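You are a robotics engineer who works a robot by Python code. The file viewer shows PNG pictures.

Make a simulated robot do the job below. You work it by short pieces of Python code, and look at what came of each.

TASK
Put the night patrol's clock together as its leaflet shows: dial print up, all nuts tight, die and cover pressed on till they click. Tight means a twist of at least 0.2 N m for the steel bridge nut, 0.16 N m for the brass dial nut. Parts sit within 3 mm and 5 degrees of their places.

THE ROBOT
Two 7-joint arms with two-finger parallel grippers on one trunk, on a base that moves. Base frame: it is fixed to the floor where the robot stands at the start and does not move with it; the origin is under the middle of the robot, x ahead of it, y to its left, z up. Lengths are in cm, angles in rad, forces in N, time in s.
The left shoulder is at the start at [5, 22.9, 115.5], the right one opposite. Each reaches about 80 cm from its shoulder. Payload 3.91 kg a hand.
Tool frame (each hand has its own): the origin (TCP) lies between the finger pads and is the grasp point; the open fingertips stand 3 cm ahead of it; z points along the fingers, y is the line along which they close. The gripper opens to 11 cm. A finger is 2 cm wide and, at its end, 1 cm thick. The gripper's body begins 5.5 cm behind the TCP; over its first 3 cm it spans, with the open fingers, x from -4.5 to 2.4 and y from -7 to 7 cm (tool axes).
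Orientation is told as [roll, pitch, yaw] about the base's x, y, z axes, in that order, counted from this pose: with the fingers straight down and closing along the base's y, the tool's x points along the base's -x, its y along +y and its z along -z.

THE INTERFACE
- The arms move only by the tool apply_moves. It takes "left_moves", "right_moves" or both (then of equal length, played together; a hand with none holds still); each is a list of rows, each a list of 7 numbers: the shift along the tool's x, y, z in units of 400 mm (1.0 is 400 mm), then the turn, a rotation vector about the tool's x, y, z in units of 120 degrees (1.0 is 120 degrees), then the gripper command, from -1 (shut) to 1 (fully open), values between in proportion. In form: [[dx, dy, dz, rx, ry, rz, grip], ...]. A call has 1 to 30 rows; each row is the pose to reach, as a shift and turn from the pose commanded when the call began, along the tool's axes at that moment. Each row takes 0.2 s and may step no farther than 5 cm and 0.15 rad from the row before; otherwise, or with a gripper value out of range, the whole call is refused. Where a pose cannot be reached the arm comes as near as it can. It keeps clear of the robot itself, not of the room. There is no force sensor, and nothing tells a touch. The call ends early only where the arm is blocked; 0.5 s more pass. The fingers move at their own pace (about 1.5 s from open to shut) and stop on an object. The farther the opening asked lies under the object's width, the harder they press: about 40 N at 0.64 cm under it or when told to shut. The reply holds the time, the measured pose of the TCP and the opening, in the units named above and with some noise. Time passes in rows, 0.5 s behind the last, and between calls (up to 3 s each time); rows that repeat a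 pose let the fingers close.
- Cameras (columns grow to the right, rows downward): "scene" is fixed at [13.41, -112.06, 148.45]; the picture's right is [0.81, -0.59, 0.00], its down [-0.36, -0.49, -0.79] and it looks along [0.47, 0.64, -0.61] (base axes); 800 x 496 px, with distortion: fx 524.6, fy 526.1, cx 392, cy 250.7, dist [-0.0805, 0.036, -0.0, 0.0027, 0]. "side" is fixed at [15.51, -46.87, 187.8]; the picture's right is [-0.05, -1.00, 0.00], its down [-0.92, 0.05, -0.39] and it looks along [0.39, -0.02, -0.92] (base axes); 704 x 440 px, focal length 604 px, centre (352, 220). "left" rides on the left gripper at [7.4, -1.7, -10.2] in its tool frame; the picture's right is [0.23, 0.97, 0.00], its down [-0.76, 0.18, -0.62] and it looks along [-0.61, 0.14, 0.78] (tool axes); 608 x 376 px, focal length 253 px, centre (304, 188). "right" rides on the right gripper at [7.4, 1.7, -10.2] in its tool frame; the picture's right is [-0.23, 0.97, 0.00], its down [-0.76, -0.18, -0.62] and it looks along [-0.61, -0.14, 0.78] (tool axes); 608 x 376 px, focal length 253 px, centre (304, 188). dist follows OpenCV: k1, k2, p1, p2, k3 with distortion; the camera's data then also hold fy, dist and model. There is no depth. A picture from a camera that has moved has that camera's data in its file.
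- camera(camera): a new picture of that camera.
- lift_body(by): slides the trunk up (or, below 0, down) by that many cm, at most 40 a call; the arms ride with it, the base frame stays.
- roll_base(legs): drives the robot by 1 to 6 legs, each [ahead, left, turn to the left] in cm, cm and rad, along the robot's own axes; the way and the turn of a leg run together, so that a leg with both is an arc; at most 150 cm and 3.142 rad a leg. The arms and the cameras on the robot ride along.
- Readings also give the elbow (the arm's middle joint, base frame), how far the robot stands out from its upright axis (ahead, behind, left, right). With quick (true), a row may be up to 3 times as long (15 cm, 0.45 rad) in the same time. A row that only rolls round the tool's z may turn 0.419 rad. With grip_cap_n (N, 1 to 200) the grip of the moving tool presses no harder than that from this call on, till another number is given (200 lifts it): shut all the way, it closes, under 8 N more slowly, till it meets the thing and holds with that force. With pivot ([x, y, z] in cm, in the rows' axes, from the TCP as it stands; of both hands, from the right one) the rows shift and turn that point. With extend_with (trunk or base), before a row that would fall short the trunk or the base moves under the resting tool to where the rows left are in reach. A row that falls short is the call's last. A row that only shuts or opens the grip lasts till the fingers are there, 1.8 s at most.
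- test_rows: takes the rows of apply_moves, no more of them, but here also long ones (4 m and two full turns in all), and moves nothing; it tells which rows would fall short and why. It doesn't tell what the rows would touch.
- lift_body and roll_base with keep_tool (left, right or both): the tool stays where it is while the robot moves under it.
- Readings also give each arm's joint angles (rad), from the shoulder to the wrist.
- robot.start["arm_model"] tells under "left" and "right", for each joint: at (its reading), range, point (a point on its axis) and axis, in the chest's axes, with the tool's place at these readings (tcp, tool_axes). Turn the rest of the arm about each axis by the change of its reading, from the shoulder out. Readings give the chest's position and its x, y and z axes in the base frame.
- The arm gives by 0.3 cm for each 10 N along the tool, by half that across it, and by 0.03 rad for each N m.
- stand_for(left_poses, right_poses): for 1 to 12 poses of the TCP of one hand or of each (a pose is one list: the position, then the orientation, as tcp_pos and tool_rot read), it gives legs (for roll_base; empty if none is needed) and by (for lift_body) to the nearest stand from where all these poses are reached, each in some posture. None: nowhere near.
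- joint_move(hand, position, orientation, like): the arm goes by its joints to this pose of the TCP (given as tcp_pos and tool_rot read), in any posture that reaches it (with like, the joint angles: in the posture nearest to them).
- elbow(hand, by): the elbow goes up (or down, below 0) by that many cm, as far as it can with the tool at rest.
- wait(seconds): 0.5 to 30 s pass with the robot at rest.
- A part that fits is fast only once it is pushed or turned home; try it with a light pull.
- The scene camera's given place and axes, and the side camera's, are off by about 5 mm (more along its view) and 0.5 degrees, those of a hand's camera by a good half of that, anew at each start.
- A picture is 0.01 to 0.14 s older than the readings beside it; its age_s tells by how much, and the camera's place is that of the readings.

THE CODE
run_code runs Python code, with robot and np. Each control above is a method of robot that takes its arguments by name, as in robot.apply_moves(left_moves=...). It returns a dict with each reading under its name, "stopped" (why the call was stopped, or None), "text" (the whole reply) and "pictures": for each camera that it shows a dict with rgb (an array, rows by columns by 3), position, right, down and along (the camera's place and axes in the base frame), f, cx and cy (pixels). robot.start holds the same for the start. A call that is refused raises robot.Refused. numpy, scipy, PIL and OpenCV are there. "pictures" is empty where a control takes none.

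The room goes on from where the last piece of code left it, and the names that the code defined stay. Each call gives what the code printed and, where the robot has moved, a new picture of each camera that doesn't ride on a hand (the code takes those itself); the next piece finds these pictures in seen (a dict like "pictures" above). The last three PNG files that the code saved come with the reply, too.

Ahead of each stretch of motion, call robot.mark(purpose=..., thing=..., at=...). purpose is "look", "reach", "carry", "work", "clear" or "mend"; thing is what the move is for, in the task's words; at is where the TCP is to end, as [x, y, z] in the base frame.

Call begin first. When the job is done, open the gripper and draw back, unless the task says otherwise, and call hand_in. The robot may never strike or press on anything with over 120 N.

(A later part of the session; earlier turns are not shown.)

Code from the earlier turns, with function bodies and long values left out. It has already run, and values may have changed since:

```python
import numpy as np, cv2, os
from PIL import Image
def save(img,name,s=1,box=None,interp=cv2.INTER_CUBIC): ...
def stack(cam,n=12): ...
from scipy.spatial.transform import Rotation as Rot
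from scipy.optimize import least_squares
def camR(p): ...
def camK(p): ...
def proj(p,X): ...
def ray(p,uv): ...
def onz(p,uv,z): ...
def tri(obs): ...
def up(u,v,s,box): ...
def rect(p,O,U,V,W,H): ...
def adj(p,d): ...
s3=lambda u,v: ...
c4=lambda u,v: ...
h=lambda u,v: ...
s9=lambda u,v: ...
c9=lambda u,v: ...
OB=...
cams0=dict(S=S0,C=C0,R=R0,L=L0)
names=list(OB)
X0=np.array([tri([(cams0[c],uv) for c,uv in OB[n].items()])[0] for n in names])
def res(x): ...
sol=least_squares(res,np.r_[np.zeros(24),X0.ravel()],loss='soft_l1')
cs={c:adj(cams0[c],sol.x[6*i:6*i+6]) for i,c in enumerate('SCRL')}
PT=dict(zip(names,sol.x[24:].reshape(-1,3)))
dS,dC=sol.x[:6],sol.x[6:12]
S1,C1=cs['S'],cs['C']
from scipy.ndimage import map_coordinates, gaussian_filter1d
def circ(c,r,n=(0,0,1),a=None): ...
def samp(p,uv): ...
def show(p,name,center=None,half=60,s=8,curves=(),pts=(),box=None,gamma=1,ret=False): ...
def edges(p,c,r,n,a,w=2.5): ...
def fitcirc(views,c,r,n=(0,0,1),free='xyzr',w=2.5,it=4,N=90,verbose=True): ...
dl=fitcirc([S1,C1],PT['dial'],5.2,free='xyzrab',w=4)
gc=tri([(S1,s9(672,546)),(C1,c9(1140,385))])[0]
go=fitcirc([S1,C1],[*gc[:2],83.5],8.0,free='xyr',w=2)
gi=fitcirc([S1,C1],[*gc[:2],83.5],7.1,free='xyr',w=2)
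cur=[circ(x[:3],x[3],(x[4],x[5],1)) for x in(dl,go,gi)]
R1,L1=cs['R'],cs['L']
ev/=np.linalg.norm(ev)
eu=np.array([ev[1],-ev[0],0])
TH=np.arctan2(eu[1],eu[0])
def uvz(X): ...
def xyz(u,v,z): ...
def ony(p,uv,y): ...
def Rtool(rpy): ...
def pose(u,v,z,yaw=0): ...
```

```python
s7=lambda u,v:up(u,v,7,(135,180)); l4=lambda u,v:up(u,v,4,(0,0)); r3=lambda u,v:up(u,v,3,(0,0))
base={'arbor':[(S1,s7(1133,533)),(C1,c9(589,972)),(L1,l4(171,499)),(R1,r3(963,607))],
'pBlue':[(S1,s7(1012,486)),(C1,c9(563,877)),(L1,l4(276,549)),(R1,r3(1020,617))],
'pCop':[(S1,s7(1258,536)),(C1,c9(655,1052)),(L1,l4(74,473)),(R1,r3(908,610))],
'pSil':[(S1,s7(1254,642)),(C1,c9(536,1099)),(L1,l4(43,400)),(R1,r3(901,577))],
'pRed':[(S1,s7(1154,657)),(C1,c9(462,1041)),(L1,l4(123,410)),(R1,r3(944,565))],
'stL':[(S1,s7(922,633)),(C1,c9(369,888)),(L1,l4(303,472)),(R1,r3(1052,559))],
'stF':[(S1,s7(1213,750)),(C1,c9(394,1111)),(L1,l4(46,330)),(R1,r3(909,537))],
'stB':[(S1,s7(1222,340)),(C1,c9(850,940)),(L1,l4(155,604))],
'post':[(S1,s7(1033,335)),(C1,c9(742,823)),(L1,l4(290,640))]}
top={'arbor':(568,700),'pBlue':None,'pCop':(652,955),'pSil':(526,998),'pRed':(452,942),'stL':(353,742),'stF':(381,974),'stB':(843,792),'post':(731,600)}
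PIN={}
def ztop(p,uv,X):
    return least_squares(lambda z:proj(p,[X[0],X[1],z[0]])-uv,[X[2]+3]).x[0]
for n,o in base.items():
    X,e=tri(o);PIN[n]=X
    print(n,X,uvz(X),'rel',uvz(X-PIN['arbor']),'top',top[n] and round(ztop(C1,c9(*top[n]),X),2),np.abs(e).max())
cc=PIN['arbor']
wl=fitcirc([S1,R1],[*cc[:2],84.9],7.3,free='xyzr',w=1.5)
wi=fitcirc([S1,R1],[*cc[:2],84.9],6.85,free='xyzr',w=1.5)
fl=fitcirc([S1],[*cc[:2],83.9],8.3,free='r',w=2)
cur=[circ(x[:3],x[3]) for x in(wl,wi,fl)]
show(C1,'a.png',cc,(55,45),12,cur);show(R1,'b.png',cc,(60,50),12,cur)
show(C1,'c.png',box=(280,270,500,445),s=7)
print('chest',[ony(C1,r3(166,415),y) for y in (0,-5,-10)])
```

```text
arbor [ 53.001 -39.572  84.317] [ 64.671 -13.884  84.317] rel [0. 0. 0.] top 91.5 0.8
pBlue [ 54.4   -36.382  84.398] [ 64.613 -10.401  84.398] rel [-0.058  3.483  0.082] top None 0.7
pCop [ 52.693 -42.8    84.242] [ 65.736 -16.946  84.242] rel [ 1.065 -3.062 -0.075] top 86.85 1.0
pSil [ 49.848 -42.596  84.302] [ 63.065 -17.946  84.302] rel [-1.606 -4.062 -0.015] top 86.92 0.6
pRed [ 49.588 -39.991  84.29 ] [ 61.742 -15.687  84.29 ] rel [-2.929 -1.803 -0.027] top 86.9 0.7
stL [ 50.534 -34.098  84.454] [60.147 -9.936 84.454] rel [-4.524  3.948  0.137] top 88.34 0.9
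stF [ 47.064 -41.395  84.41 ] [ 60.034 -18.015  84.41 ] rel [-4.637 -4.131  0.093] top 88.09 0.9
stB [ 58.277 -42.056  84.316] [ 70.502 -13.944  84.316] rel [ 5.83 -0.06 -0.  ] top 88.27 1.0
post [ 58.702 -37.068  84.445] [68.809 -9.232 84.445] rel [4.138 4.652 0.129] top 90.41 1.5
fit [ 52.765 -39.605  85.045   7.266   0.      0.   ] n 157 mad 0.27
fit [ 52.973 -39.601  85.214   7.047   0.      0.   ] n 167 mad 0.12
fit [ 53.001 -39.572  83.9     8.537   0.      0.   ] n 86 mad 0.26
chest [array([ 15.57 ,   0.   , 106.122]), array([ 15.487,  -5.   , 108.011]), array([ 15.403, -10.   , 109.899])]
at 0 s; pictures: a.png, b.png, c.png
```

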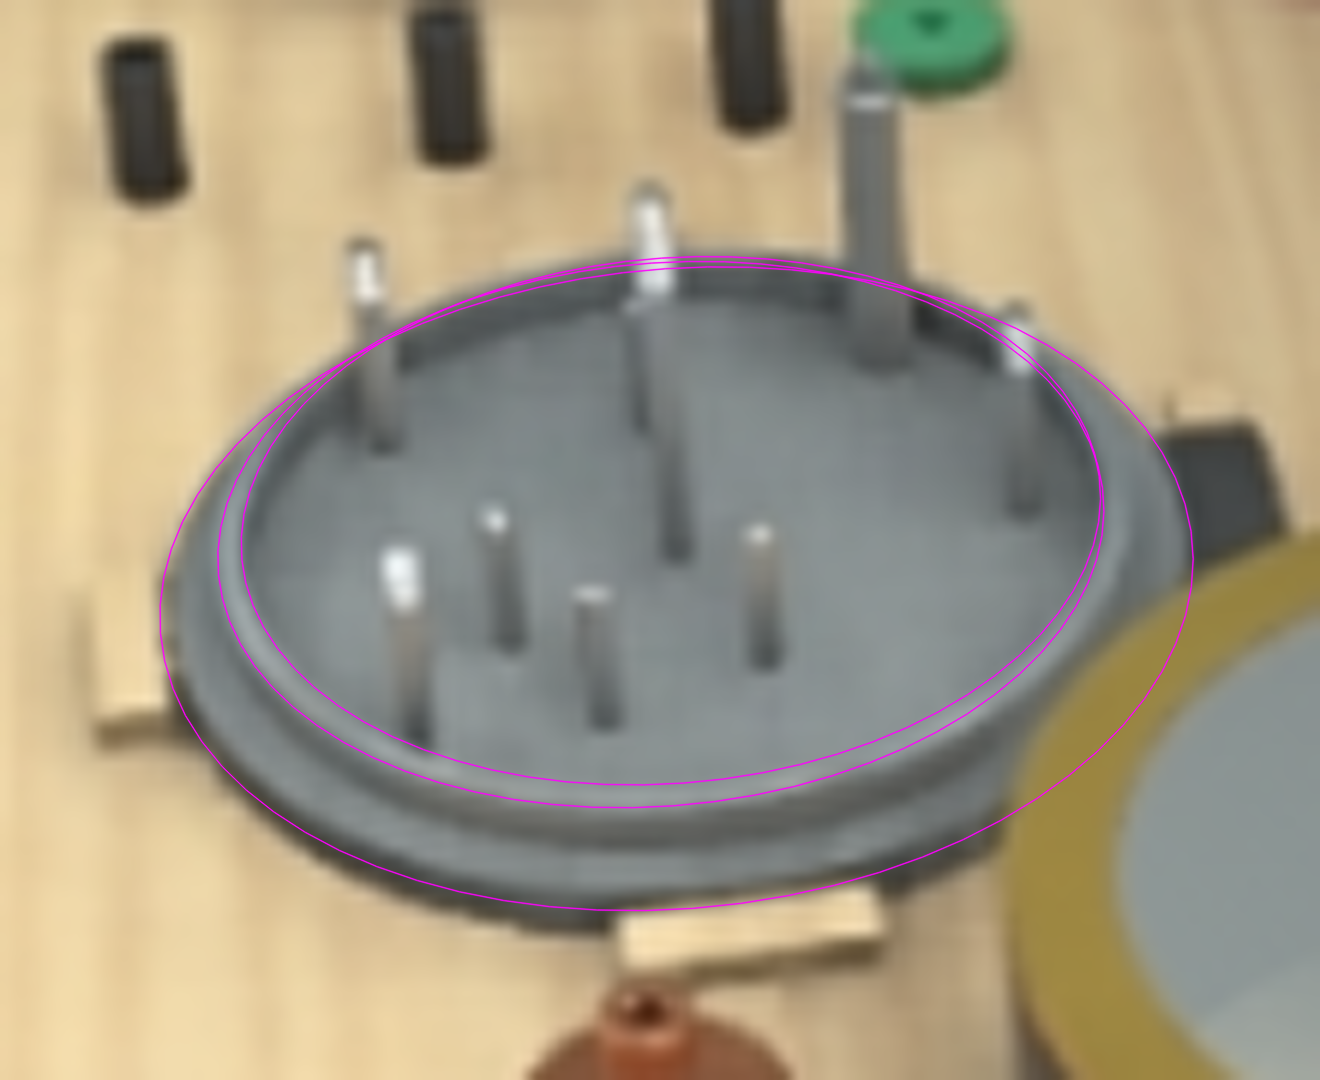

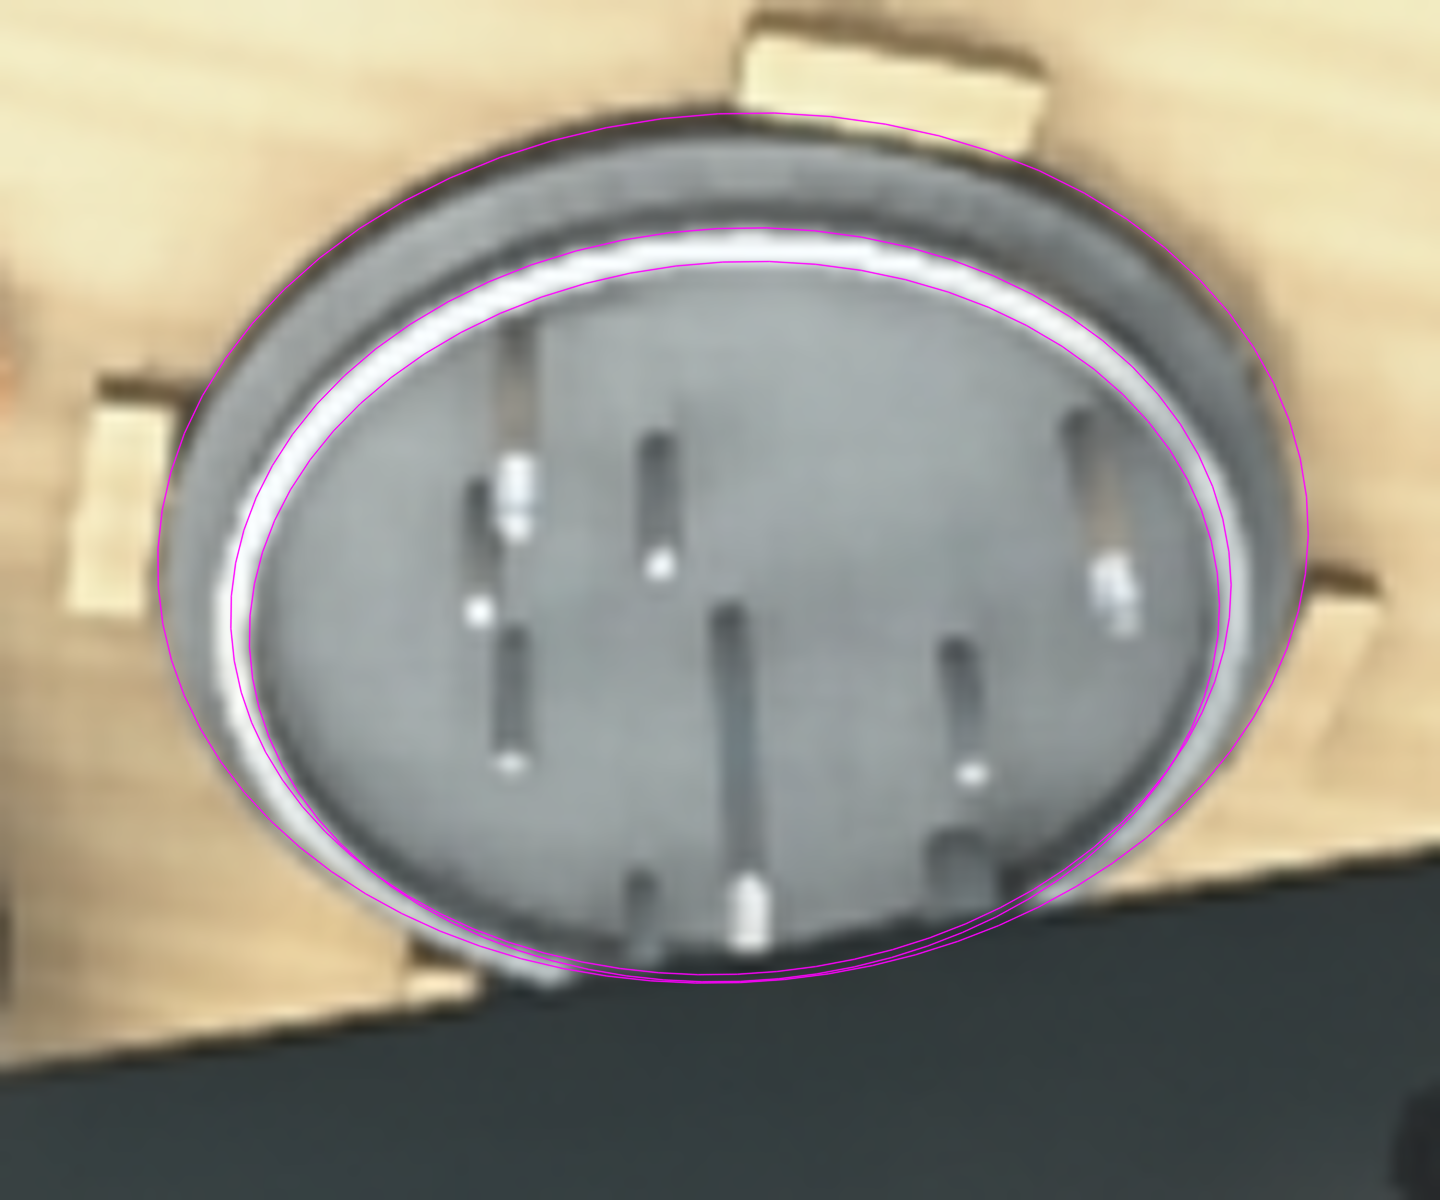

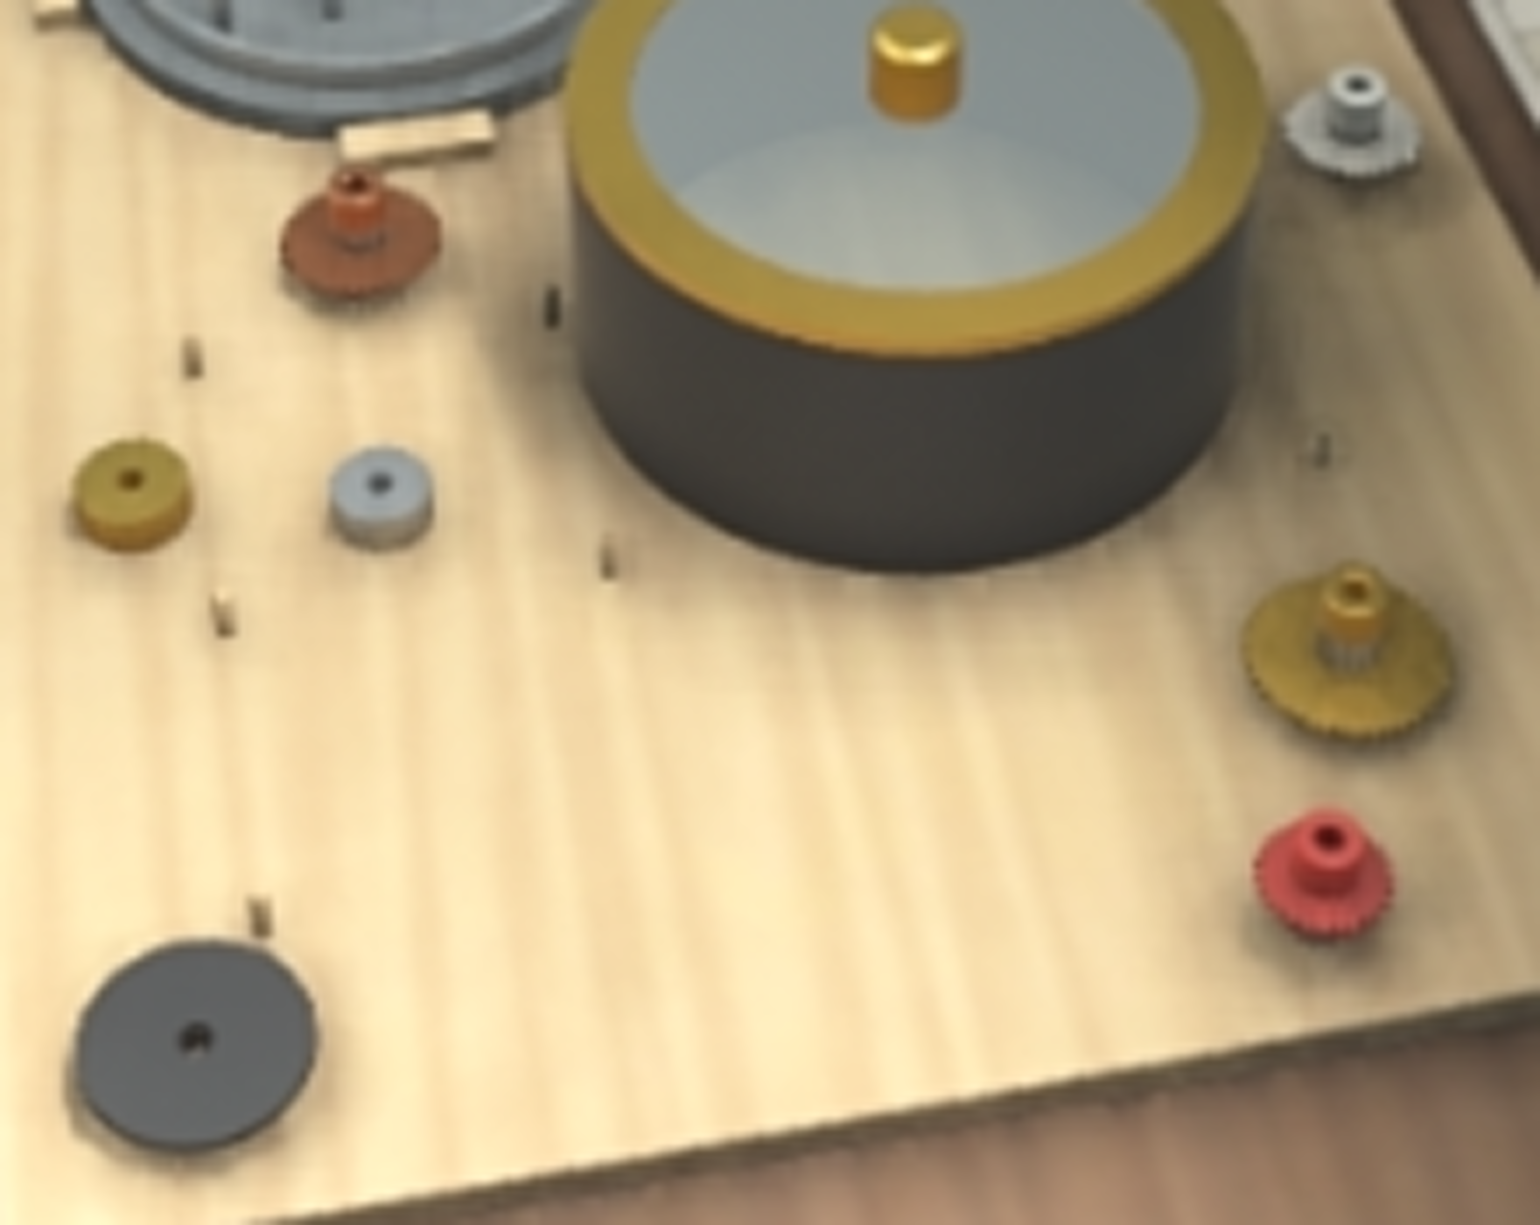

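```python
import time
AM=robot.start['arm_model']
def fk(hand,q):
    m=AM[hand]; R=np.eye(3); t=np.zeros(3); pts=[]
    for i in range(7):
        p=np.array(m['point'][i]);a=np.array(m['axis'][i]);a=a/np.linalg.norm(a)
        pts.append(R@p+t)
        Ri=Rot.from_rotvec(a*(q[i]-m['at'][i])).as_matrix()
        t=R@(p-Ri@p)+t; R=R@Ri
    return R@np.array(m['tcp'])+t, R@np.array(m['tool_axes']).T, np.array(pts)
def ik(hand,p,Rt,q0):
    rg=np.array(AM[hand]['range']); lo,hi=rg[:,0]+.03,rg[:,1]-.03
    def f(q):
        a,b,_=fk(hand,q); return np.r_[a-p,30*Rot.from_matrix(b@Rt.T).as_rotvec(),.05*(q-q0)]
    s=least_squares(f,np.clip(q0,lo+1e-3,hi-1e-3),bounds=(lo,hi)); return s.x,np.linalg.norm(s.fun[:6])
tests={'left':[('die',88.3,20.6,86.5,0),('dial',82.5,15.5,86.3,0),('blue',86.4,-3.1,88,0),('nut1',80.7,-7.6,86.3,0),('sp1',56.7,0,87.5,0),('bridge',62,10.7,87.5,0),('clock',64.7,-13.9,90,0),('clockhi',64.7,-13.9,97,0)],
'right':[('gask',76.5,3.7,86.2,.78),('blue',86.4,-3.1,88,0.3),('silver',88.7,-28.5,88,0),('red',80.3,-51.3,88,0),('black',56.5,-50,86.5,0),('bnut',56.4,-34.3,86.3,0),('sp1',56.7,0,87.5,0.5),('bridge',62,10.7,87.5,.7),('clock',64.7,-13.9,90,0),('clockhi',64.7,-13.9,104,0)]}
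for (su,sv,sz) in [(31,-9,110.5),(30,-12,112)]:
  print('stand',su,sv,sz)
  for hd in tests:
    for n,u,v,z,yw in tests[hd]:
        q,e=ik(hd,np.array([u-su,v-sv,z-sz]),Rtool([0,0,yw]),np.array(AM[hd]['at'])); P=fk(hd,q)[2]
        print(hd,n,'err',round(e,2),q.round(2),'elbow',(P[3]+[su,sv,sz]).round(0),'dist',np.linalg.norm(P[5]-P[1]).round(1))
```

```text
stand 31 -9 110.5
left die err 0.0 [ 1.59  0.7  -1.78  1.18 -1.48  1.4  -2.67] elbow [ 61.  32. 111.] dist 53.0
left dial err 0.0 [ 1.62  0.77 -1.81  1.53 -1.53  1.37 -2.39] elbow [ 60.  34. 111.] dist 46.8
left blue err 0.0 [ 1.61  0.23 -1.76  1.15 -1.46  1.42 -2.23] elbow [ 67.  19. 111.] dist 53.3
left nut1 err 0.0 [ 1.6   0.21 -1.79  1.36 -1.5   1.37 -2.  ] elbow [ 67.  18. 111.] dist 49.9
left sp1 err 0.0 [ 1.64  0.57 -1.8   2.42 -1.68  1.4  -1.28] elbow [ 63.  29. 112.] dist 25.2
left bridge err 0.0 [ 1.67  1.01 -1.84  2.38 -1.67  1.4  -1.78] elbow [ 54.  39. 112.] dist 26.5
left clock err 0.0 [ 1.7   0.12 -1.74  1.85 -1.49  1.39 -1.43] elbow [ 67.  16. 114.] dist 40.0
left clockhi err 0.0 [ 1.82  0.13 -1.62  1.83 -1.34  1.49 -1.46] elbow [ 66.  16. 118.] dist 40.3
right gask err 0.0 [ 1.23 -0.21 -1.26  1.09 -2.05  1.74 -2.71] elbow [ 64. -24. 101.] dist 54.2
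right blue err 0.0 [ 1.34 -0.18 -1.17  0.76 -2.06  1.69 -2.58] elbow [ 66. -25. 104.] dist 58.2
right silver err 0.0 [ 1.21  0.44 -1.01  1.18 -2.04  1.79 -2.55] elbow [ 63. -44. 101.] dist 52.9
right red err 0.0 [ 0.96  1.   -0.77  1.44 -1.93  1.78 -2.87] elbow [ 51. -57. 101.] dist 48.5
right black err 0.0 [ 0.66  1.9  -1.02  2.33 -1.61  1.15 -2.62] elbow [ 32. -62. 118.] dist 27.8
right bnut err 1.99 [ 0.27  1.   -0.38  2.48 -1.94  1.98 -2.11] elbow [ 42. -58.  94.] dist 23.5
right sp1 err 0.0 [ 1.04 -0.09 -1.34  1.92 -2.01  1.98 -1.79] elbow [ 63. -27.  95.] dist 38.2
right bridge err 0.0 [ 1.2  -0.37 -1.39  1.35 -1.98  1.79 -2.19] elbow [ 62. -19. 101.] dist 50.1
right clock err 0.0 [ 1.09  0.38 -1.15  2.1  -1.86  1.98 -1.58] elbow [ 63. -42.  98.] dist 33.9
right clockhi err 0.0 [ 1.55  0.37 -1.12  2.01 -1.39  1.98 -1.47] elbow [ 66. -41. 111.] dist 36.1
stand 30 -12 112
left die err 0.0 [ 1.55  0.69 -1.78  1.07 -1.48  1.37 -2.78] elbow [ 60.  29. 111.] dist 54.6
left dial err 0.0 [ 1.59  0.8  -1.82  1.46 -1.53  1.34 -2.49] elbow [ 58.  32. 112.] dist 48.2
left blue err 0.0 [ 1.59  0.28 -1.77  1.14 -1.47  1.4  -2.3 ] elbow [ 65.  18. 112.] dist 53.5
left nut1 err 0.0 [ 1.58  0.27 -1.8   1.37 -1.52  1.35 -2.05] elbow [ 65.  17. 112.] dist 49.8
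left sp1 err 0.0 [ 1.61  0.69 -1.85  2.43 -1.75  1.38 -1.39] elbow [ 60.  29. 112.] dist 24.9
left bridge err 0.0 [ 1.64  1.11 -1.87  2.34 -1.71  1.38 -1.9 ] elbow [ 51.  38. 113.] dist 27.6
left clock err 0.0 [ 1.67  0.22 -1.76  1.9  -1.53  1.38 -1.47] elbow [ 66.  16. 115.] dist 38.8
left clockhi err 0.0 [ 1.79  0.23 -1.65  1.89 -1.38  1.48 -1.5 ] elbow [ 65.  16. 118.] dist 38.9
right gask err 0.0 [ 1.24 -0.34 -1.27  0.86 -2.07  1.66 -2.79] elbow [ 62. -23. 103.] dist 57.1
right blue err 0.0 [ 1.41 -0.37 -1.27  0.39 -1.96  1.56 -2.71] elbow [ 63. -22. 108.] dist 60.6
right silver err 0.0 [ 1.22  0.35 -1.04  1.09 -2.06  1.75 -2.54] elbow [ 63. -44. 103.] dist 54.3
right red err 0.0 [ 0.96  0.94 -0.8   1.44 -1.95  1.76 -2.81] elbow [ 52. -59. 102.] dist 48.4
right black err 0.0 [ 0.56  1.78 -0.93  2.36 -1.7   1.19 -2.48] elbow [ 33. -66. 117.] dist 27.1
right bnut err 0.93 [ 0.38  0.92 -0.58  2.48 -2.03  1.98 -2.01] elbow [ 44. -59.  94.] dist 23.5
right sp1 err 0.0 [ 1.   -0.16 -1.34  1.78 -2.1   1.96 -1.87] elbow [ 61. -28.  96.] dist 41.5
right bridge err 2.04 [ 1.37 -0.37 -1.57  1.28 -1.77  1.55 -2.19] elbow [ 63. -22. 106.] dist 51.3
right clock err 0.0 [ 1.06  0.28 -1.16  1.99 -1.95  1.98 -1.61] elbow [ 62. -42.  98.] dist 36.5
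right clockhi err 0.0 [ 1.51  0.27 -1.14  1.93 -1.48  1.98 -1.48] elbow [ 65. -41. 111.] dist 38.0
at 0 s; pictures: none, as the robot has not moved
```

```python
print(uvz(onz(R1,r3(372,18),0)),uvz(onz(R1,r3(422,97),0)))
ps=[robot.camera(camera='left')['pictures']['left'] for i in range(8)]
for p in ps: print(p['position'],p['right'],p['along'],p['age_s'])
print(np.std([p['rgb'].astype(float) for p in ps],0).mean())
print([k for k in dir(robot) if not k.startswith('_')])
# nominal camera mounts from start data
for hd in('left','right'):
    p=robot.start['pictures'][hd]; Rt=Rtool(robot.start[hd+'_tool_rot']); print(hd,Rt.T@(p['position']-robot.start[hd+'_tcp_pos']),camR(p)@Rt)
```

```text
[ 54.744 -88.552  -0.   ] [ 62.576 -84.066   0.   ]
[ 27.95  -4.29 120.98] [-0.228  0.974  0.001] [ 0.607  0.142 -0.782] 0.044
[ 27.95  -4.29 120.98] [-0.228  0.974  0.001] [ 0.607  0.142 -0.782] 0.044
[ 27.95  -4.29 120.98] [-0.228  0.974  0.001] [ 0.607  0.142 -0.782] 0.044
[ 27.95  -4.29 120.98] [-0.228  0.974  0.001] [ 0.607  0.142 -0.782] 0.044
[ 27.95  -4.29 120.98] [-0.228  0.974  0.001] [ 0.607  0.142 -0.782] 0.044
[ 27.95  -4.29 120.98] [-0.228  0.974  0.001] [ 0.607  0.142 -0.782] 0.044
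[ 27.95  -4.29 120.98] [-0.228  0.974  0.001] [ 0.607  0.142 -0.782] 0.044
[ 27.95  -4.29 120.98] [-0.228  0.974  0.001] [ 0.607  0.142 -0.782] 0.044
6.667402729585049
['Refused', 'start']
left [  7.232  -1.643 -10.238] [[ 0.227  0.974 -0.001]
 [-0.762  0.176 -0.623]
 [-0.607  0.142  0.782]]
right [  7.45    1.69  -10.204] [[-0.229  0.973 -0.001]
 [-0.761 -0.18  -0.623]
 [-0.607 -0.142  0.782]]
at 0 s; pictures: none, as the robot has not moved
```

```python
tgt=xyz(28.5,-13,0)[:2]; th=TH
V=np.array([[np.sin(th)/th,-(1-np.cos(th))/th],[(1-np.cos(th))/th,np.sin(th)/th]])
leg=np.linalg.solve(V,tgt); print(leg)
robot.mark(purpose='reach',thing='dial lying on the gasket',at=xyz(63.6,-15.7,110.7).tolist())
r=robot.roll_base(legs=[[float(leg[0]),float(leg[1]),float(th)]])
print(r['text']); print(uvz(np.array(r['chest position'])), list(r['pictures']))
```

```text
[ 25.266 -18.925]
time_s: 2.5
left_tcp_pos: [51.87, -40.7, 110.78]
left_tool_rot: [0.0, 0.0, -0.428]
left_opening: 10.97
left_joint angles: [1.944, 0.201, -1.499, 1.756, -1.183, 1.642, -1.56]
left_elbow: [62.98, -12.89, 127.09]
right_tcp_pos: [33.5, -70.07, 107.87]
right_tool_rot: [-0.001, 0.001, -0.43]
right_opening: 11.0
right_joint angles: [0.82, 1.501, -0.37, 2.199, -1.332, 1.962, -2.426]
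right_elbow: [6.36, -75.99, 114.74]
trunk travel left (down, up): [-37.5, 12.8]
robot x, y, heading: [21.2, -23.56, -0.429]
stands out: [40.8, 29.5, 32.0, 60.2]
chest position: [21.16, -23.69, 115.48]
chest axes: [[0.9095, -0.4156, -0.0002], [0.4156, 0.9095, 0.0], [0.0002, -0.0001, 1.0]]
[ 29.108 -12.716 115.48 ] []
at 3 s; pictures: scene, side
```

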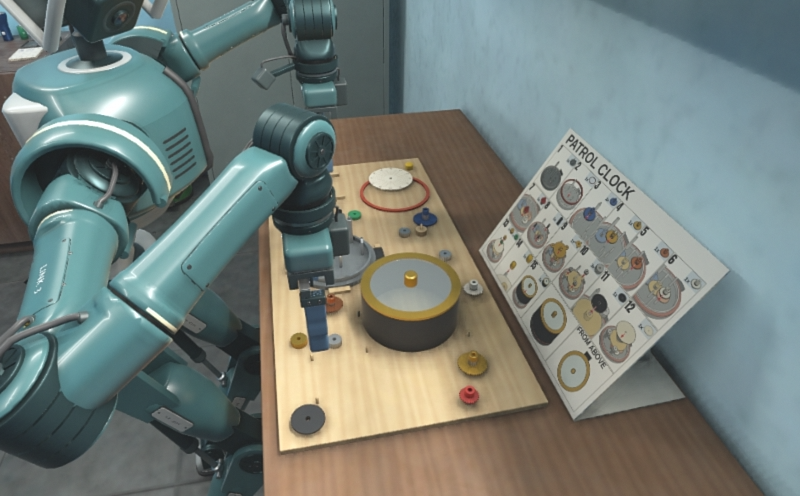

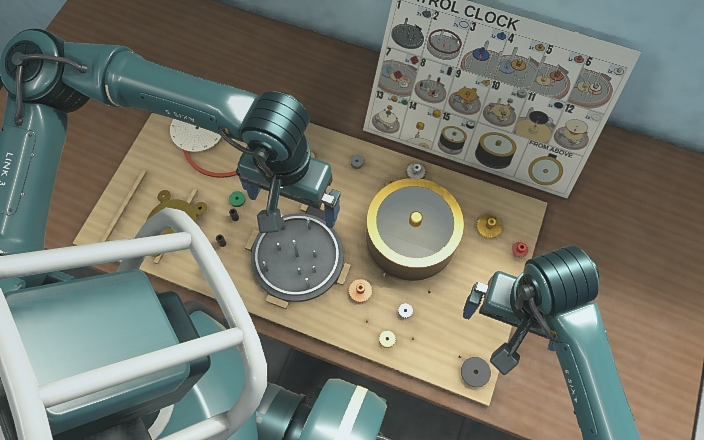

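```python
from scipy.spatial.transform import Slerp
from scipy.interpolate import PchipInterpolator
LAST=r
def meas(hd,r=None):
    r=r or LAST; return np.array(r[hd+'_tcp_pos'],float),Rtool(r[hd+'_tool_rot'])
def chest(r=None):
    r=r or LAST; A=np.array(r['chest axes'],float).T; u,s,vt=np.linalg.svd(A); return np.array(r['chest position'],float),u@vt
def fkw(hd,r=None):
    r=r or LAST; c,A=chest(r); p,R,_=fk(hd,r[hd+'_joint angles']); return c+A@p,A@R
def rpy(R): return Rot.from_matrix(R@np.diag([-1.,1,-1])).as_euler('xyz')
for hd in('left','right'): print(meas(hd)[0],fkw(hd)[0],rpy(fkw(hd)[1]))
VIEWS={}
def look(hd,tag,n=10):
    q=stack(hd,n); q['hand']=hd; q['meas']=meas(hd); q['fk']=fkw(hd); q['open']=LAST[hd+'_opening']
    q['cmd']=(CMD[hd][0].copy(),CMD[hd][1].copy()); VIEWS[tag]=q; return q
CMD={hd:((meas(hd)[0]+fkw(hd)[0])/2,Rtool([0,0,-0.429])) for hd in('left','right')}; GRIP={'left':11.,'right':11.}
L2=look('left','L2');R2=look('right','R2')
save(L2,'a.png',2.5);save(R2,'b.png',2.5)
```

```text
[ 51.87 -40.7  110.78] [ 51.942 -40.787 110.724] [-0.     0.001 -0.429]
[ 33.5  -70.07 107.87] [ 33.4   -70.125 107.715] [ 0.     0.002 -0.428]
at 3 s; pictures: a.png, b.png
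```

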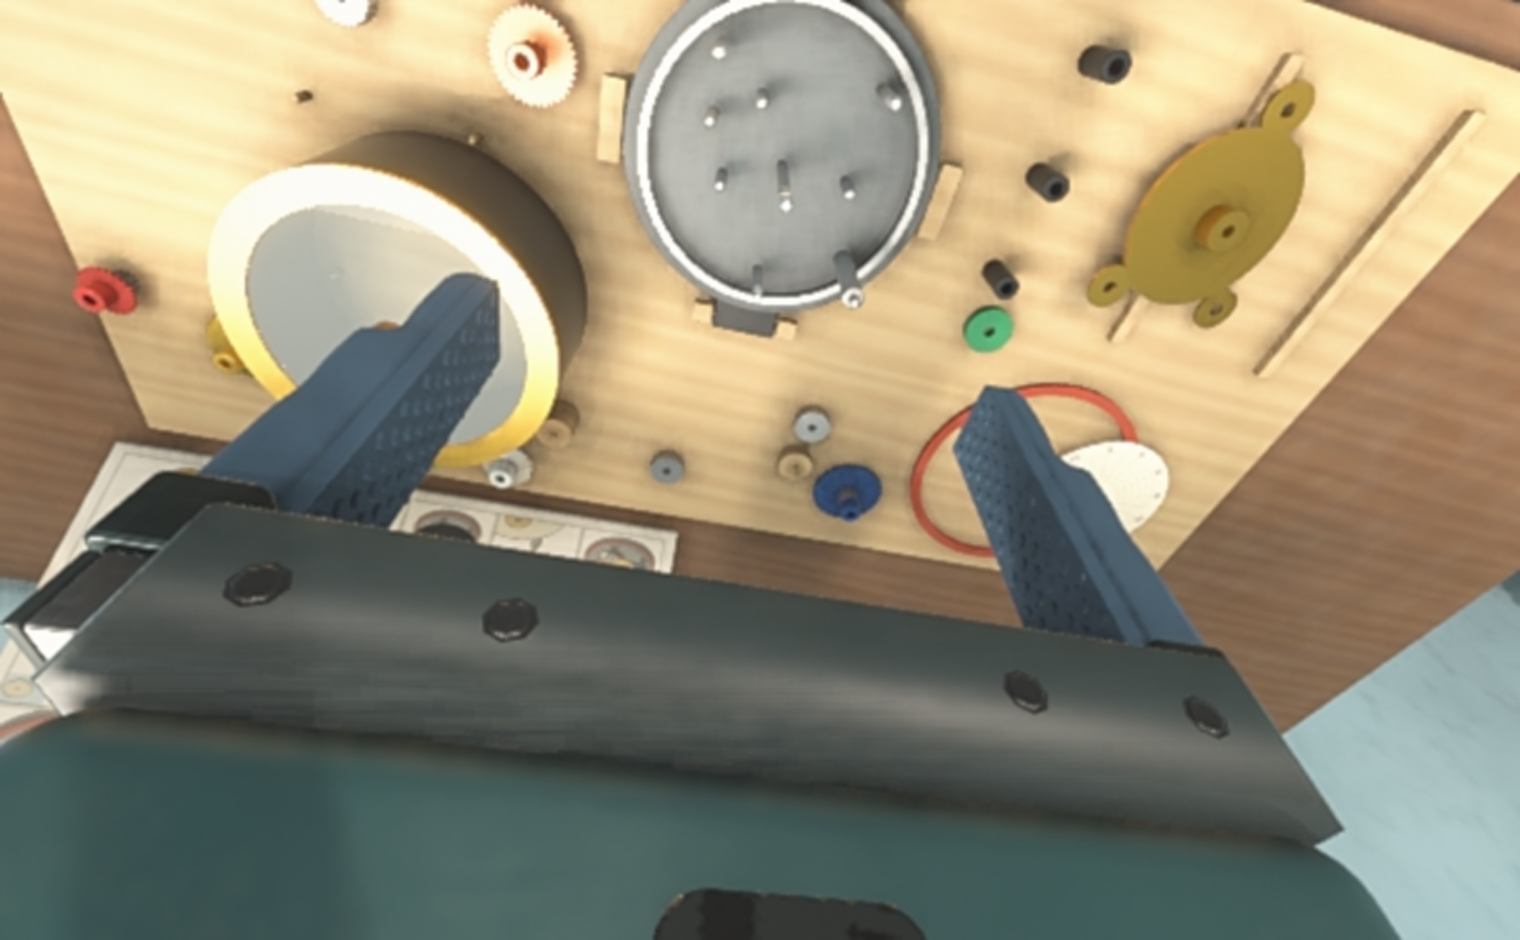

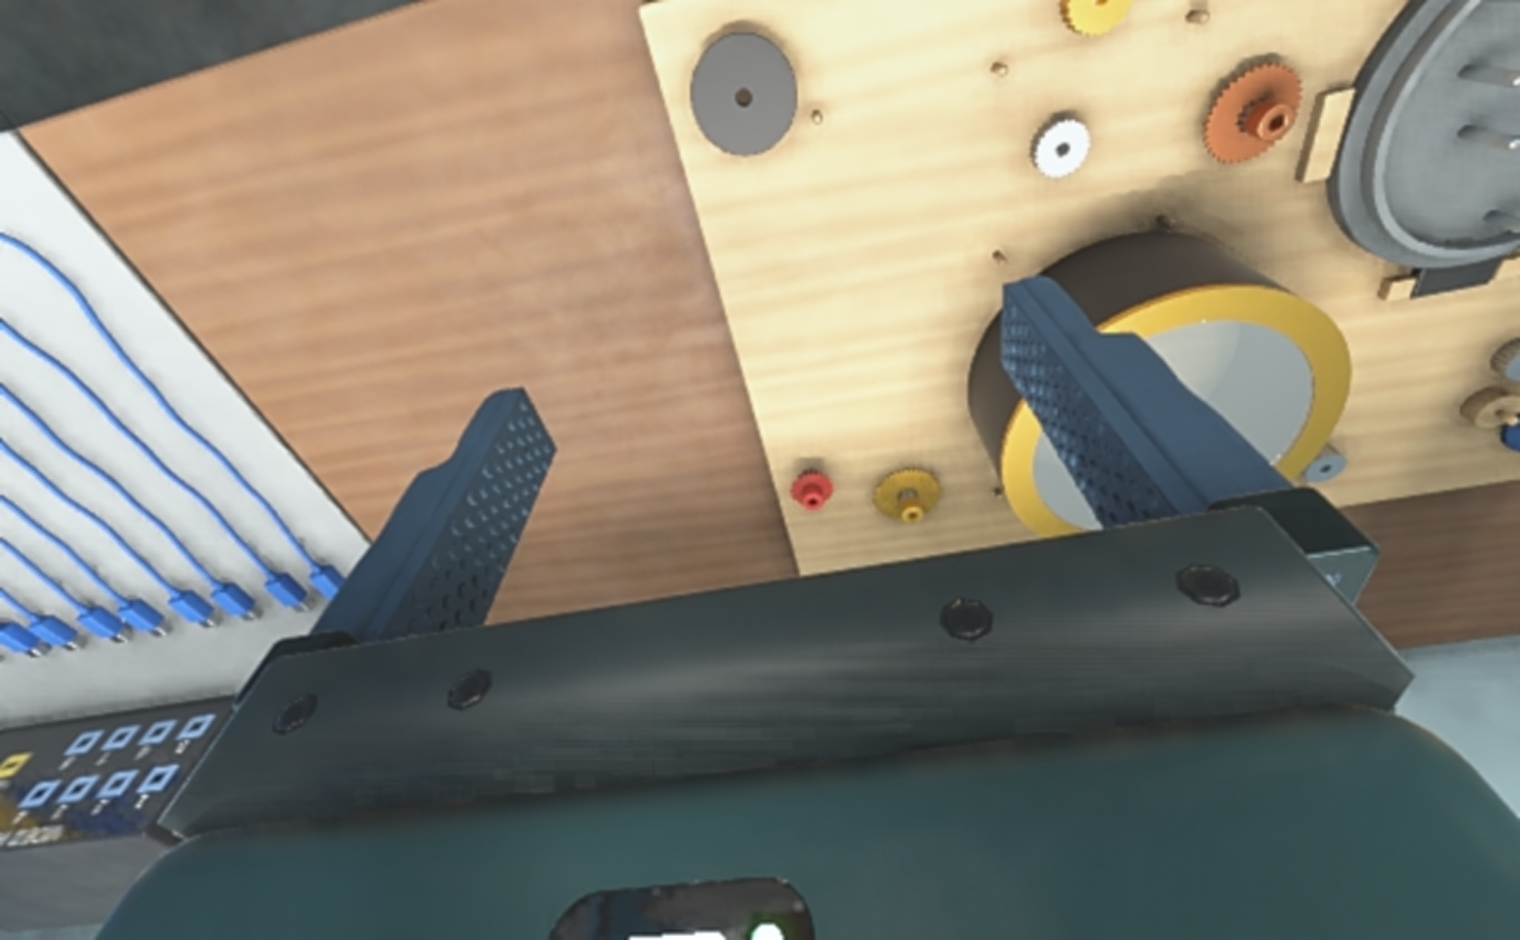

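```python
for hd,p in(('left',L2),('right',R2)):
    t,Rt=p['meas']; print(hd,Rt.T@(p['position']-t),(camR(p)@Rt).ravel())
def mkR(rt,dn,al):
    u,s,vt=np.linalg.svd(np.array([rt,dn,al],float));return u@vt
NOM={'left':(np.array([7.4,-1.7,-10.2]),mkR([.2285,.9735,0],[-.7615,.1787,-.623],[-.6065,.1424,.7822])),
     'right':(np.array([7.4,1.7,-10.2]),mkR([-.2285,.9735,0],[-.7615,-.1787,-.623],[-.6065,-.1424,.7822]))}
MD={'left':np.zeros(6),'right':np.zeros(6)}
def mount(hd,d=None):
    d=MD[hd] if d is None else d
    return NOM[hd][0]+d[:3], NOM[hd][1]@Rot.from_rotvec(d[3:]).as_matrix().T
def camat(p,t,Rt,d=None):
    c,Rc=mount(p['hand'],d); q=dict(p); q['position']=t+Rt@c; q['right'],q['down'],q['along']=Rc@Rt.T; return q
def toolcam(p,d=None): return camat(p,np.zeros(3),np.eye(3),d)
def fing(w):
    out=[]
    for s in(-1,1):
        y=s*w/2
        out.append(np.array([[1,y,-3],[1,y,3],[-1,y,3],[-1,y,-3]],float)); out.append(np.array([[1,y,3],[1,y+s,3],[1,y+s,1]],float))
    return out
def tile(ims,name,cols=None):
    cols=cols or len(ims); H=max(i.shape[0] for i in ims);W=max(i.shape[1] for i in ims); rows=-(-len(ims)//cols)
    o=np.zeros((rows*H,cols*W,3),np.uint8)
    for k,i in enumerate(ims): o[k//cols*H:k//cols*H+i.shape[0],k%cols*W:k%cols*W+i.shape[1]]=i
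    Image.fromarray(o).save(name)
ims=[]
for p in(L2,R2):
    q=toolcam(p)
    for s in(-1,1):
        im,box=show(q,'',[0,s*5.8,2.3],(36,36),10,fing(11),ret=True,gamma=.8);ims.append(im);print(box)
tile(ims,'a.png',2)
```

```text
left [  7.269  -1.678 -10.15 ] [ 0.229  0.974 -0.    -0.761  0.178 -0.624 -0.607  0.143  0.782]
right [  7.293   1.524 -10.164] [-0.225  0.974 -0.001 -0.761 -0.176 -0.624 -0.608 -0.14   0.782]
(162, 98, 234, 170)
(360, 138, 432, 210)
(175, 138, 247, 210)
(373, 98, 445, 170)
at 3 s; pictures: a.png
```

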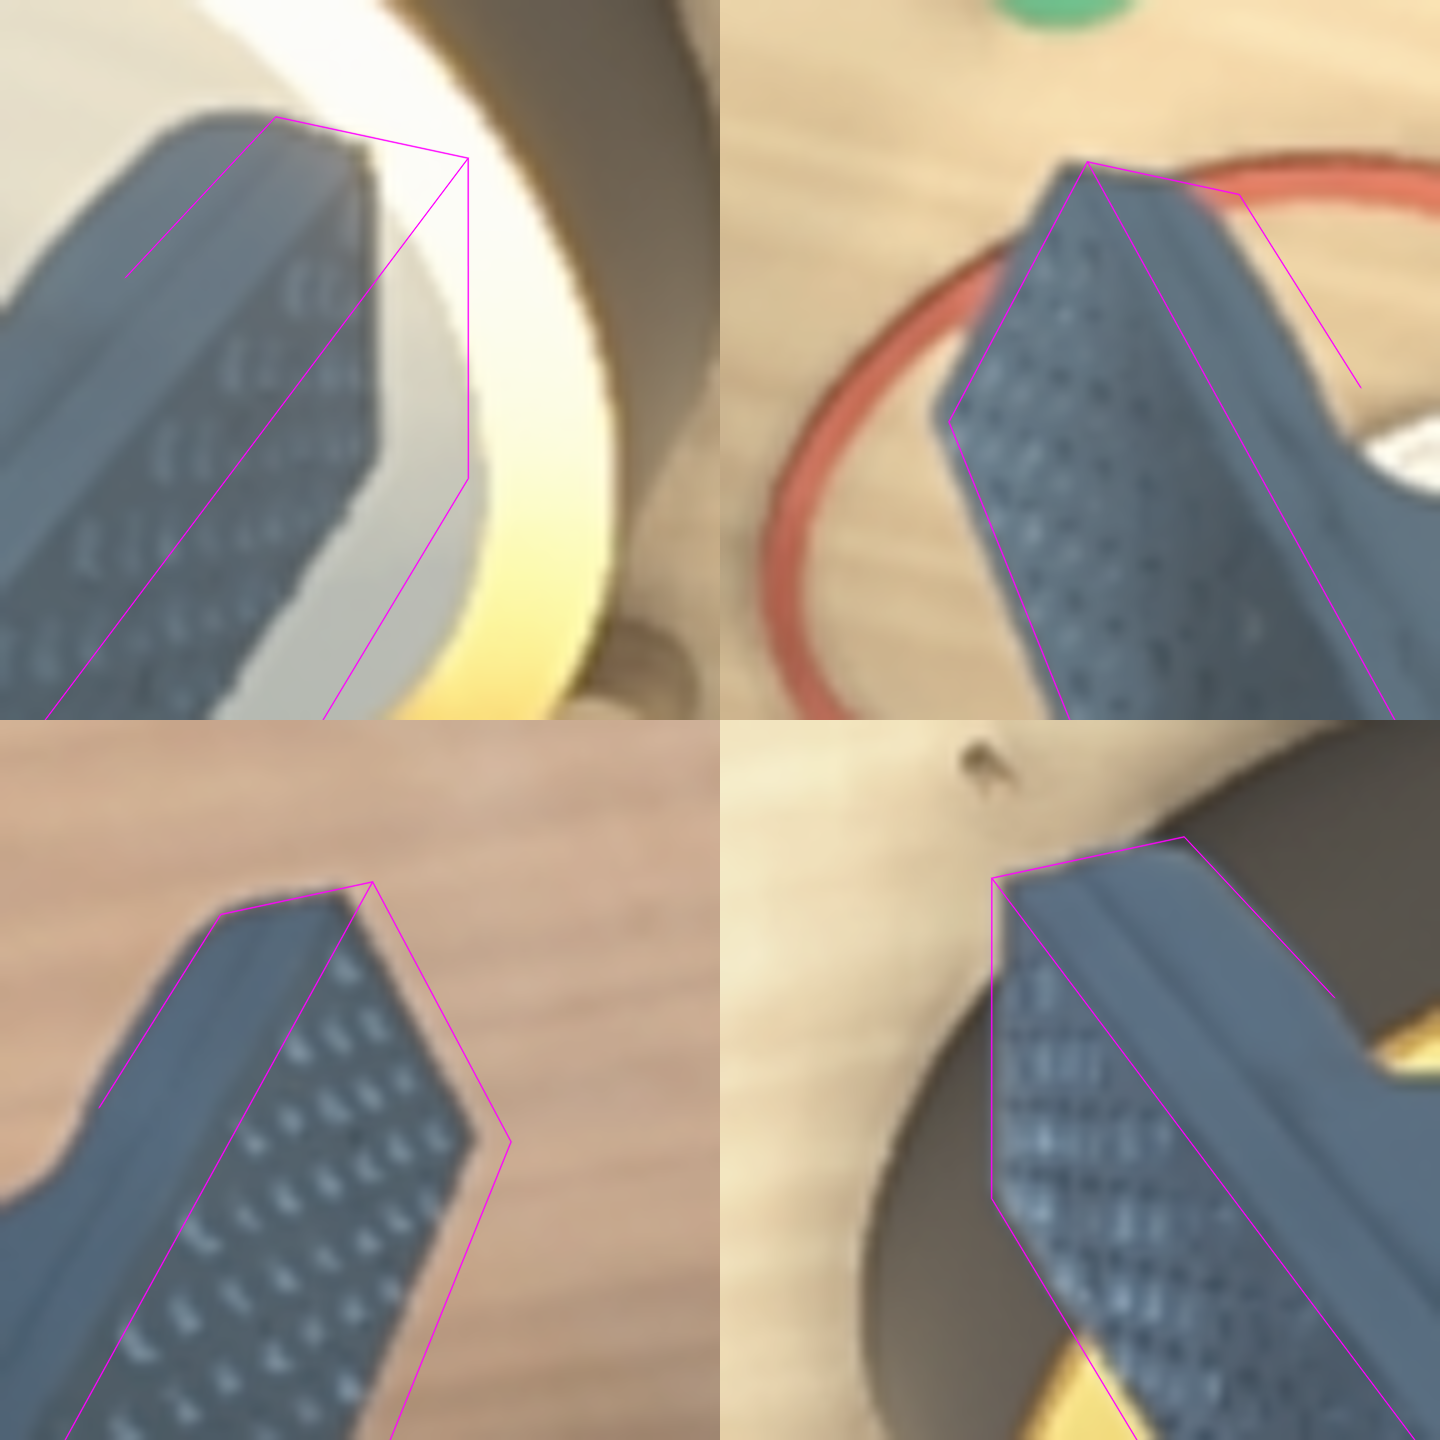

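```python
def RY(yaw,roll=0,pitch=0): return Rot.from_euler('z',TH+yaw).as_matrix()@Rtool([roll,pitch,0])
def W(p,R=None,w=None,v=4.5,r=3.0,a=0.14): return dict(p=np.array(p,float),R=R,w=w,v=v,r=r,a=a)
def plan(hd,wps,acc=1.6,start=None):
    p0,R0_,w0=start or (CMD[hd][0],CMD[hd][1],GRIP[hd])
    P=[p0];Rs=[R0_];ws=[]
    for q in wps:
        P.append(q['p']);Rs.append(Rs[-1] if q['R'] is None else q['R']); w0=w0 if q['w'] is None else q['w']; ws.append(w0)
    P=np.array(P);n=len(wps); Ls=np.linalg.norm(np.diff(P,axis=0),axis=1); sl=Slerp(np.arange(n+1),Rot.from_matrix(Rs))
    t=np.linspace(0,n,n*200+1); X=np.stack([np.interp(t,np.arange(n+1),P[:,k]) for k in range(3)],1)
    for i in range(1,n):
        rr=min(wps[i-1]['r'],Ls[i-1]*.5,Ls[i]*.5)
        if rr<1e-3: continue
        a,b=rr/Ls[i-1],rr/Ls[i]; A=P[i]+(P[i-1]-P[i])*a;B=P[i]+(P[i+1]-P[i])*b
        m=(t>=i-a)&(t<=i+b); s=np.where(t[m]<i,(t[m]-i+a)/a*.5,.5+(t[m]-i)/b*.5)[:,None]
        X[m]=(1-s)**2*A+2*s*(1-s)*P[i]+s*s*B
    RR=sl(t); seg=np.clip(np.ceil(t[1:]-1e-9).astype(int)-1,0,n-1)
    dp=np.linalg.norm(np.diff(X,axis=0),axis=1); da=(RR[:-1].inv()*RR[1:]).magnitude()
    ds=np.maximum(np.maximum(dp,da*4.5/np.array([q['a'] for q in wps])[seg]),1e-6)
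    vm=np.minimum(4.5,np.array([q['v'] for q in wps])[seg]*ds/np.maximum(dp,1e-9)); v=np.r_[.5,np.minimum(vm[1:],vm[:-1]),.25]
    for i in range(1,len(v)): v[i]=min(v[i],np.sqrt(v[i-1]**2+2*acc*ds[i-1]))
    for i in range(len(v)-2,-1,-1): v[i]=min(v[i],np.sqrt(v[i+1]**2+2*acc*ds[i]))
    T=np.r_[0,np.cumsum(ds/np.minimum(vm,(v[1:]+v[:-1])/2))]; N=max(1,int(np.ceil(T[-1])))
    tt=np.interp(np.arange(1,N+1)*T[-1]/N,T,t); tt[-1]=n
    return [(np.array([np.interp(x,t,X[:,k]) for k in range(3)]),sl(x).as_matrix(),ws[min(n-1,max(0,int(np.ceil(x-1e-9))-1))]) for x in tt]
def rows(hd,seq):
    p0,R0_=CMD[hd]; out=[]; prev=np.zeros(3)
    for p,R,w in seq:
        rv=Rot.from_matrix(R0_.T@R).as_rotvec(); m=np.linalg.norm(rv)
        if m>1e-6:
            c=[rv/m*(m+2*np.pi*k) for k in(-2,-1,0,1)]; rv=min(c,key=lambda x:np.linalg.norm(x-prev))
        prev=rv
        out.append([*(R0_.T@(p-p0)/40).tolist(),*(rv/np.radians(120)).tolist(),float(np.clip(w/5.5-1,-1,1))])
    return out
LOG=[]
def status(hd):
    p,R=meas(hd); pf,Rf=fkw(hd); c,Rc=CMD[hd]
    print(hd,'t',LAST['time_s'],'cmd',uvz(c),'meas-cmd',uvz(p-c).round(2),'fk-cmd',uvz(pf-c).round(2),'rot',Rot.from_matrix(R@Rc.T).as_rotvec(),'fkrot',Rot.from_matrix(Rf@Rc.T).as_rotvec(),'open',LAST[hd+'_opening'],'q',LAST[hd+'_joint angles'],'elb',uvz(np.array(LAST[hd+'_elbow'])).round(0),'chest z',LAST['chest position'][2])
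def run(seqs,quiet=False,**kw):
    global LAST
    N=max(len(s) for s in seqs.values()); seqs={h_:list(s)+[s[-1]]*(N-len(s)) for h_,s in seqs.items()}
    k=-(-N//30); step=-(-N//k)
    for i in range(0,N,step):
        part={h_:s[i:i+step] for h_,s in seqs.items()}
        r=robot.apply_moves(**{h_+'_moves':rows(h_,s) for h_,s in part.items()},**kw); LAST=r
        for h_,s in part.items(): CMD[h_]=(s[-1][0].copy(),s[-1][1].copy()); GRIP[h_]=s[-1][2]
        LOG.append(({k_:v for k_,v in r.items() if k_!='pictures'},{h_:CMD[h_] for h_ in CMD}))
        if r['stopped']: print('STOPPED',r['stopped'],r['text']); break
    if not quiet:
        for h_ in seqs: status(h_)
    return r
def test(seqs):
    N=max(len(s) for s in seqs.values()); seqs={h_:list(s)+[s[-1]]*(N-len(s)) for h_,s in seqs.items()}
    if N>30: idx=np.round(np.linspace(0,N-1,30)).astype(int); seqs={h_:[s[i] for i in idx] for h_,s in seqs.items()}
    t=robot.test_rows(**{h_+'_moves':rows(h_,s) for h_,s in seqs.items()})['text']; print(N,'rows:',t); return t
def mark(purpose,thing,at): robot.mark(purpose=purpose,thing=thing,at=[round(float(x),1) for x in at])
seq=plan('left',[W(xyz(78,12,99),RY(0),r=8),W(xyz(80,15.5,91))])
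t=test({'left':seq})
```

```text
12 rows: every row is in reach
at 3 s; pictures: scene, side
```

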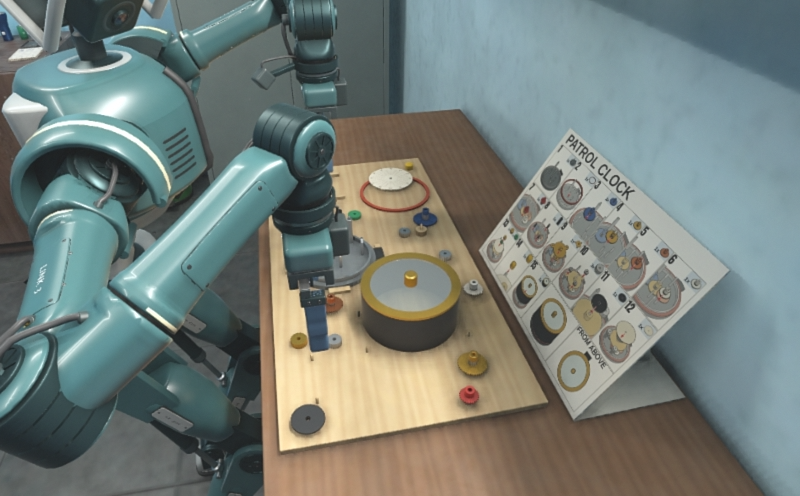

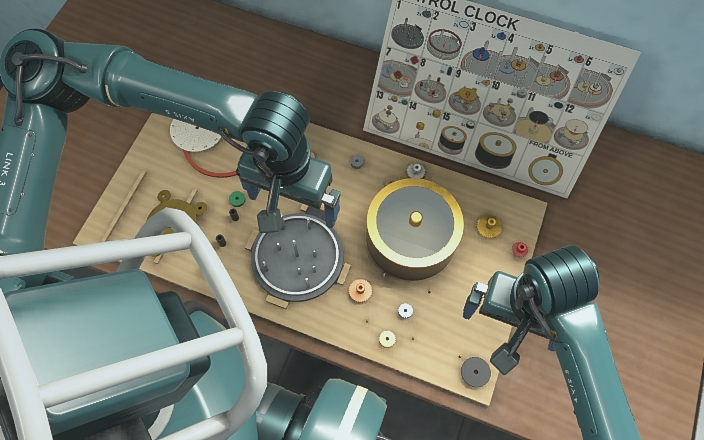

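```python
S2=adj(stack('side',6),dS)
mark('reach','dial',xyz(80,15.5,91))
run({'left':seq})
L3=look('left','L3')
save(L3,'a.png',2.5)
```

```text
left t 5.3 cmd [80.  15.5 91. ] meas-cmd [ 0.01  0.12 -0.06] fk-cmd [ 0.05  0.   -0.01] rot [-0.     0.001  0.001] fkrot [ 0.001 -0.     0.002] open 10.97 q [1.569, 0.862, -1.74, 1.539, -1.567, 1.401, -2.464] elb [ 56.  33. 115.] chest z 115.44
at 5 s; pictures: scene, side, a.png
```

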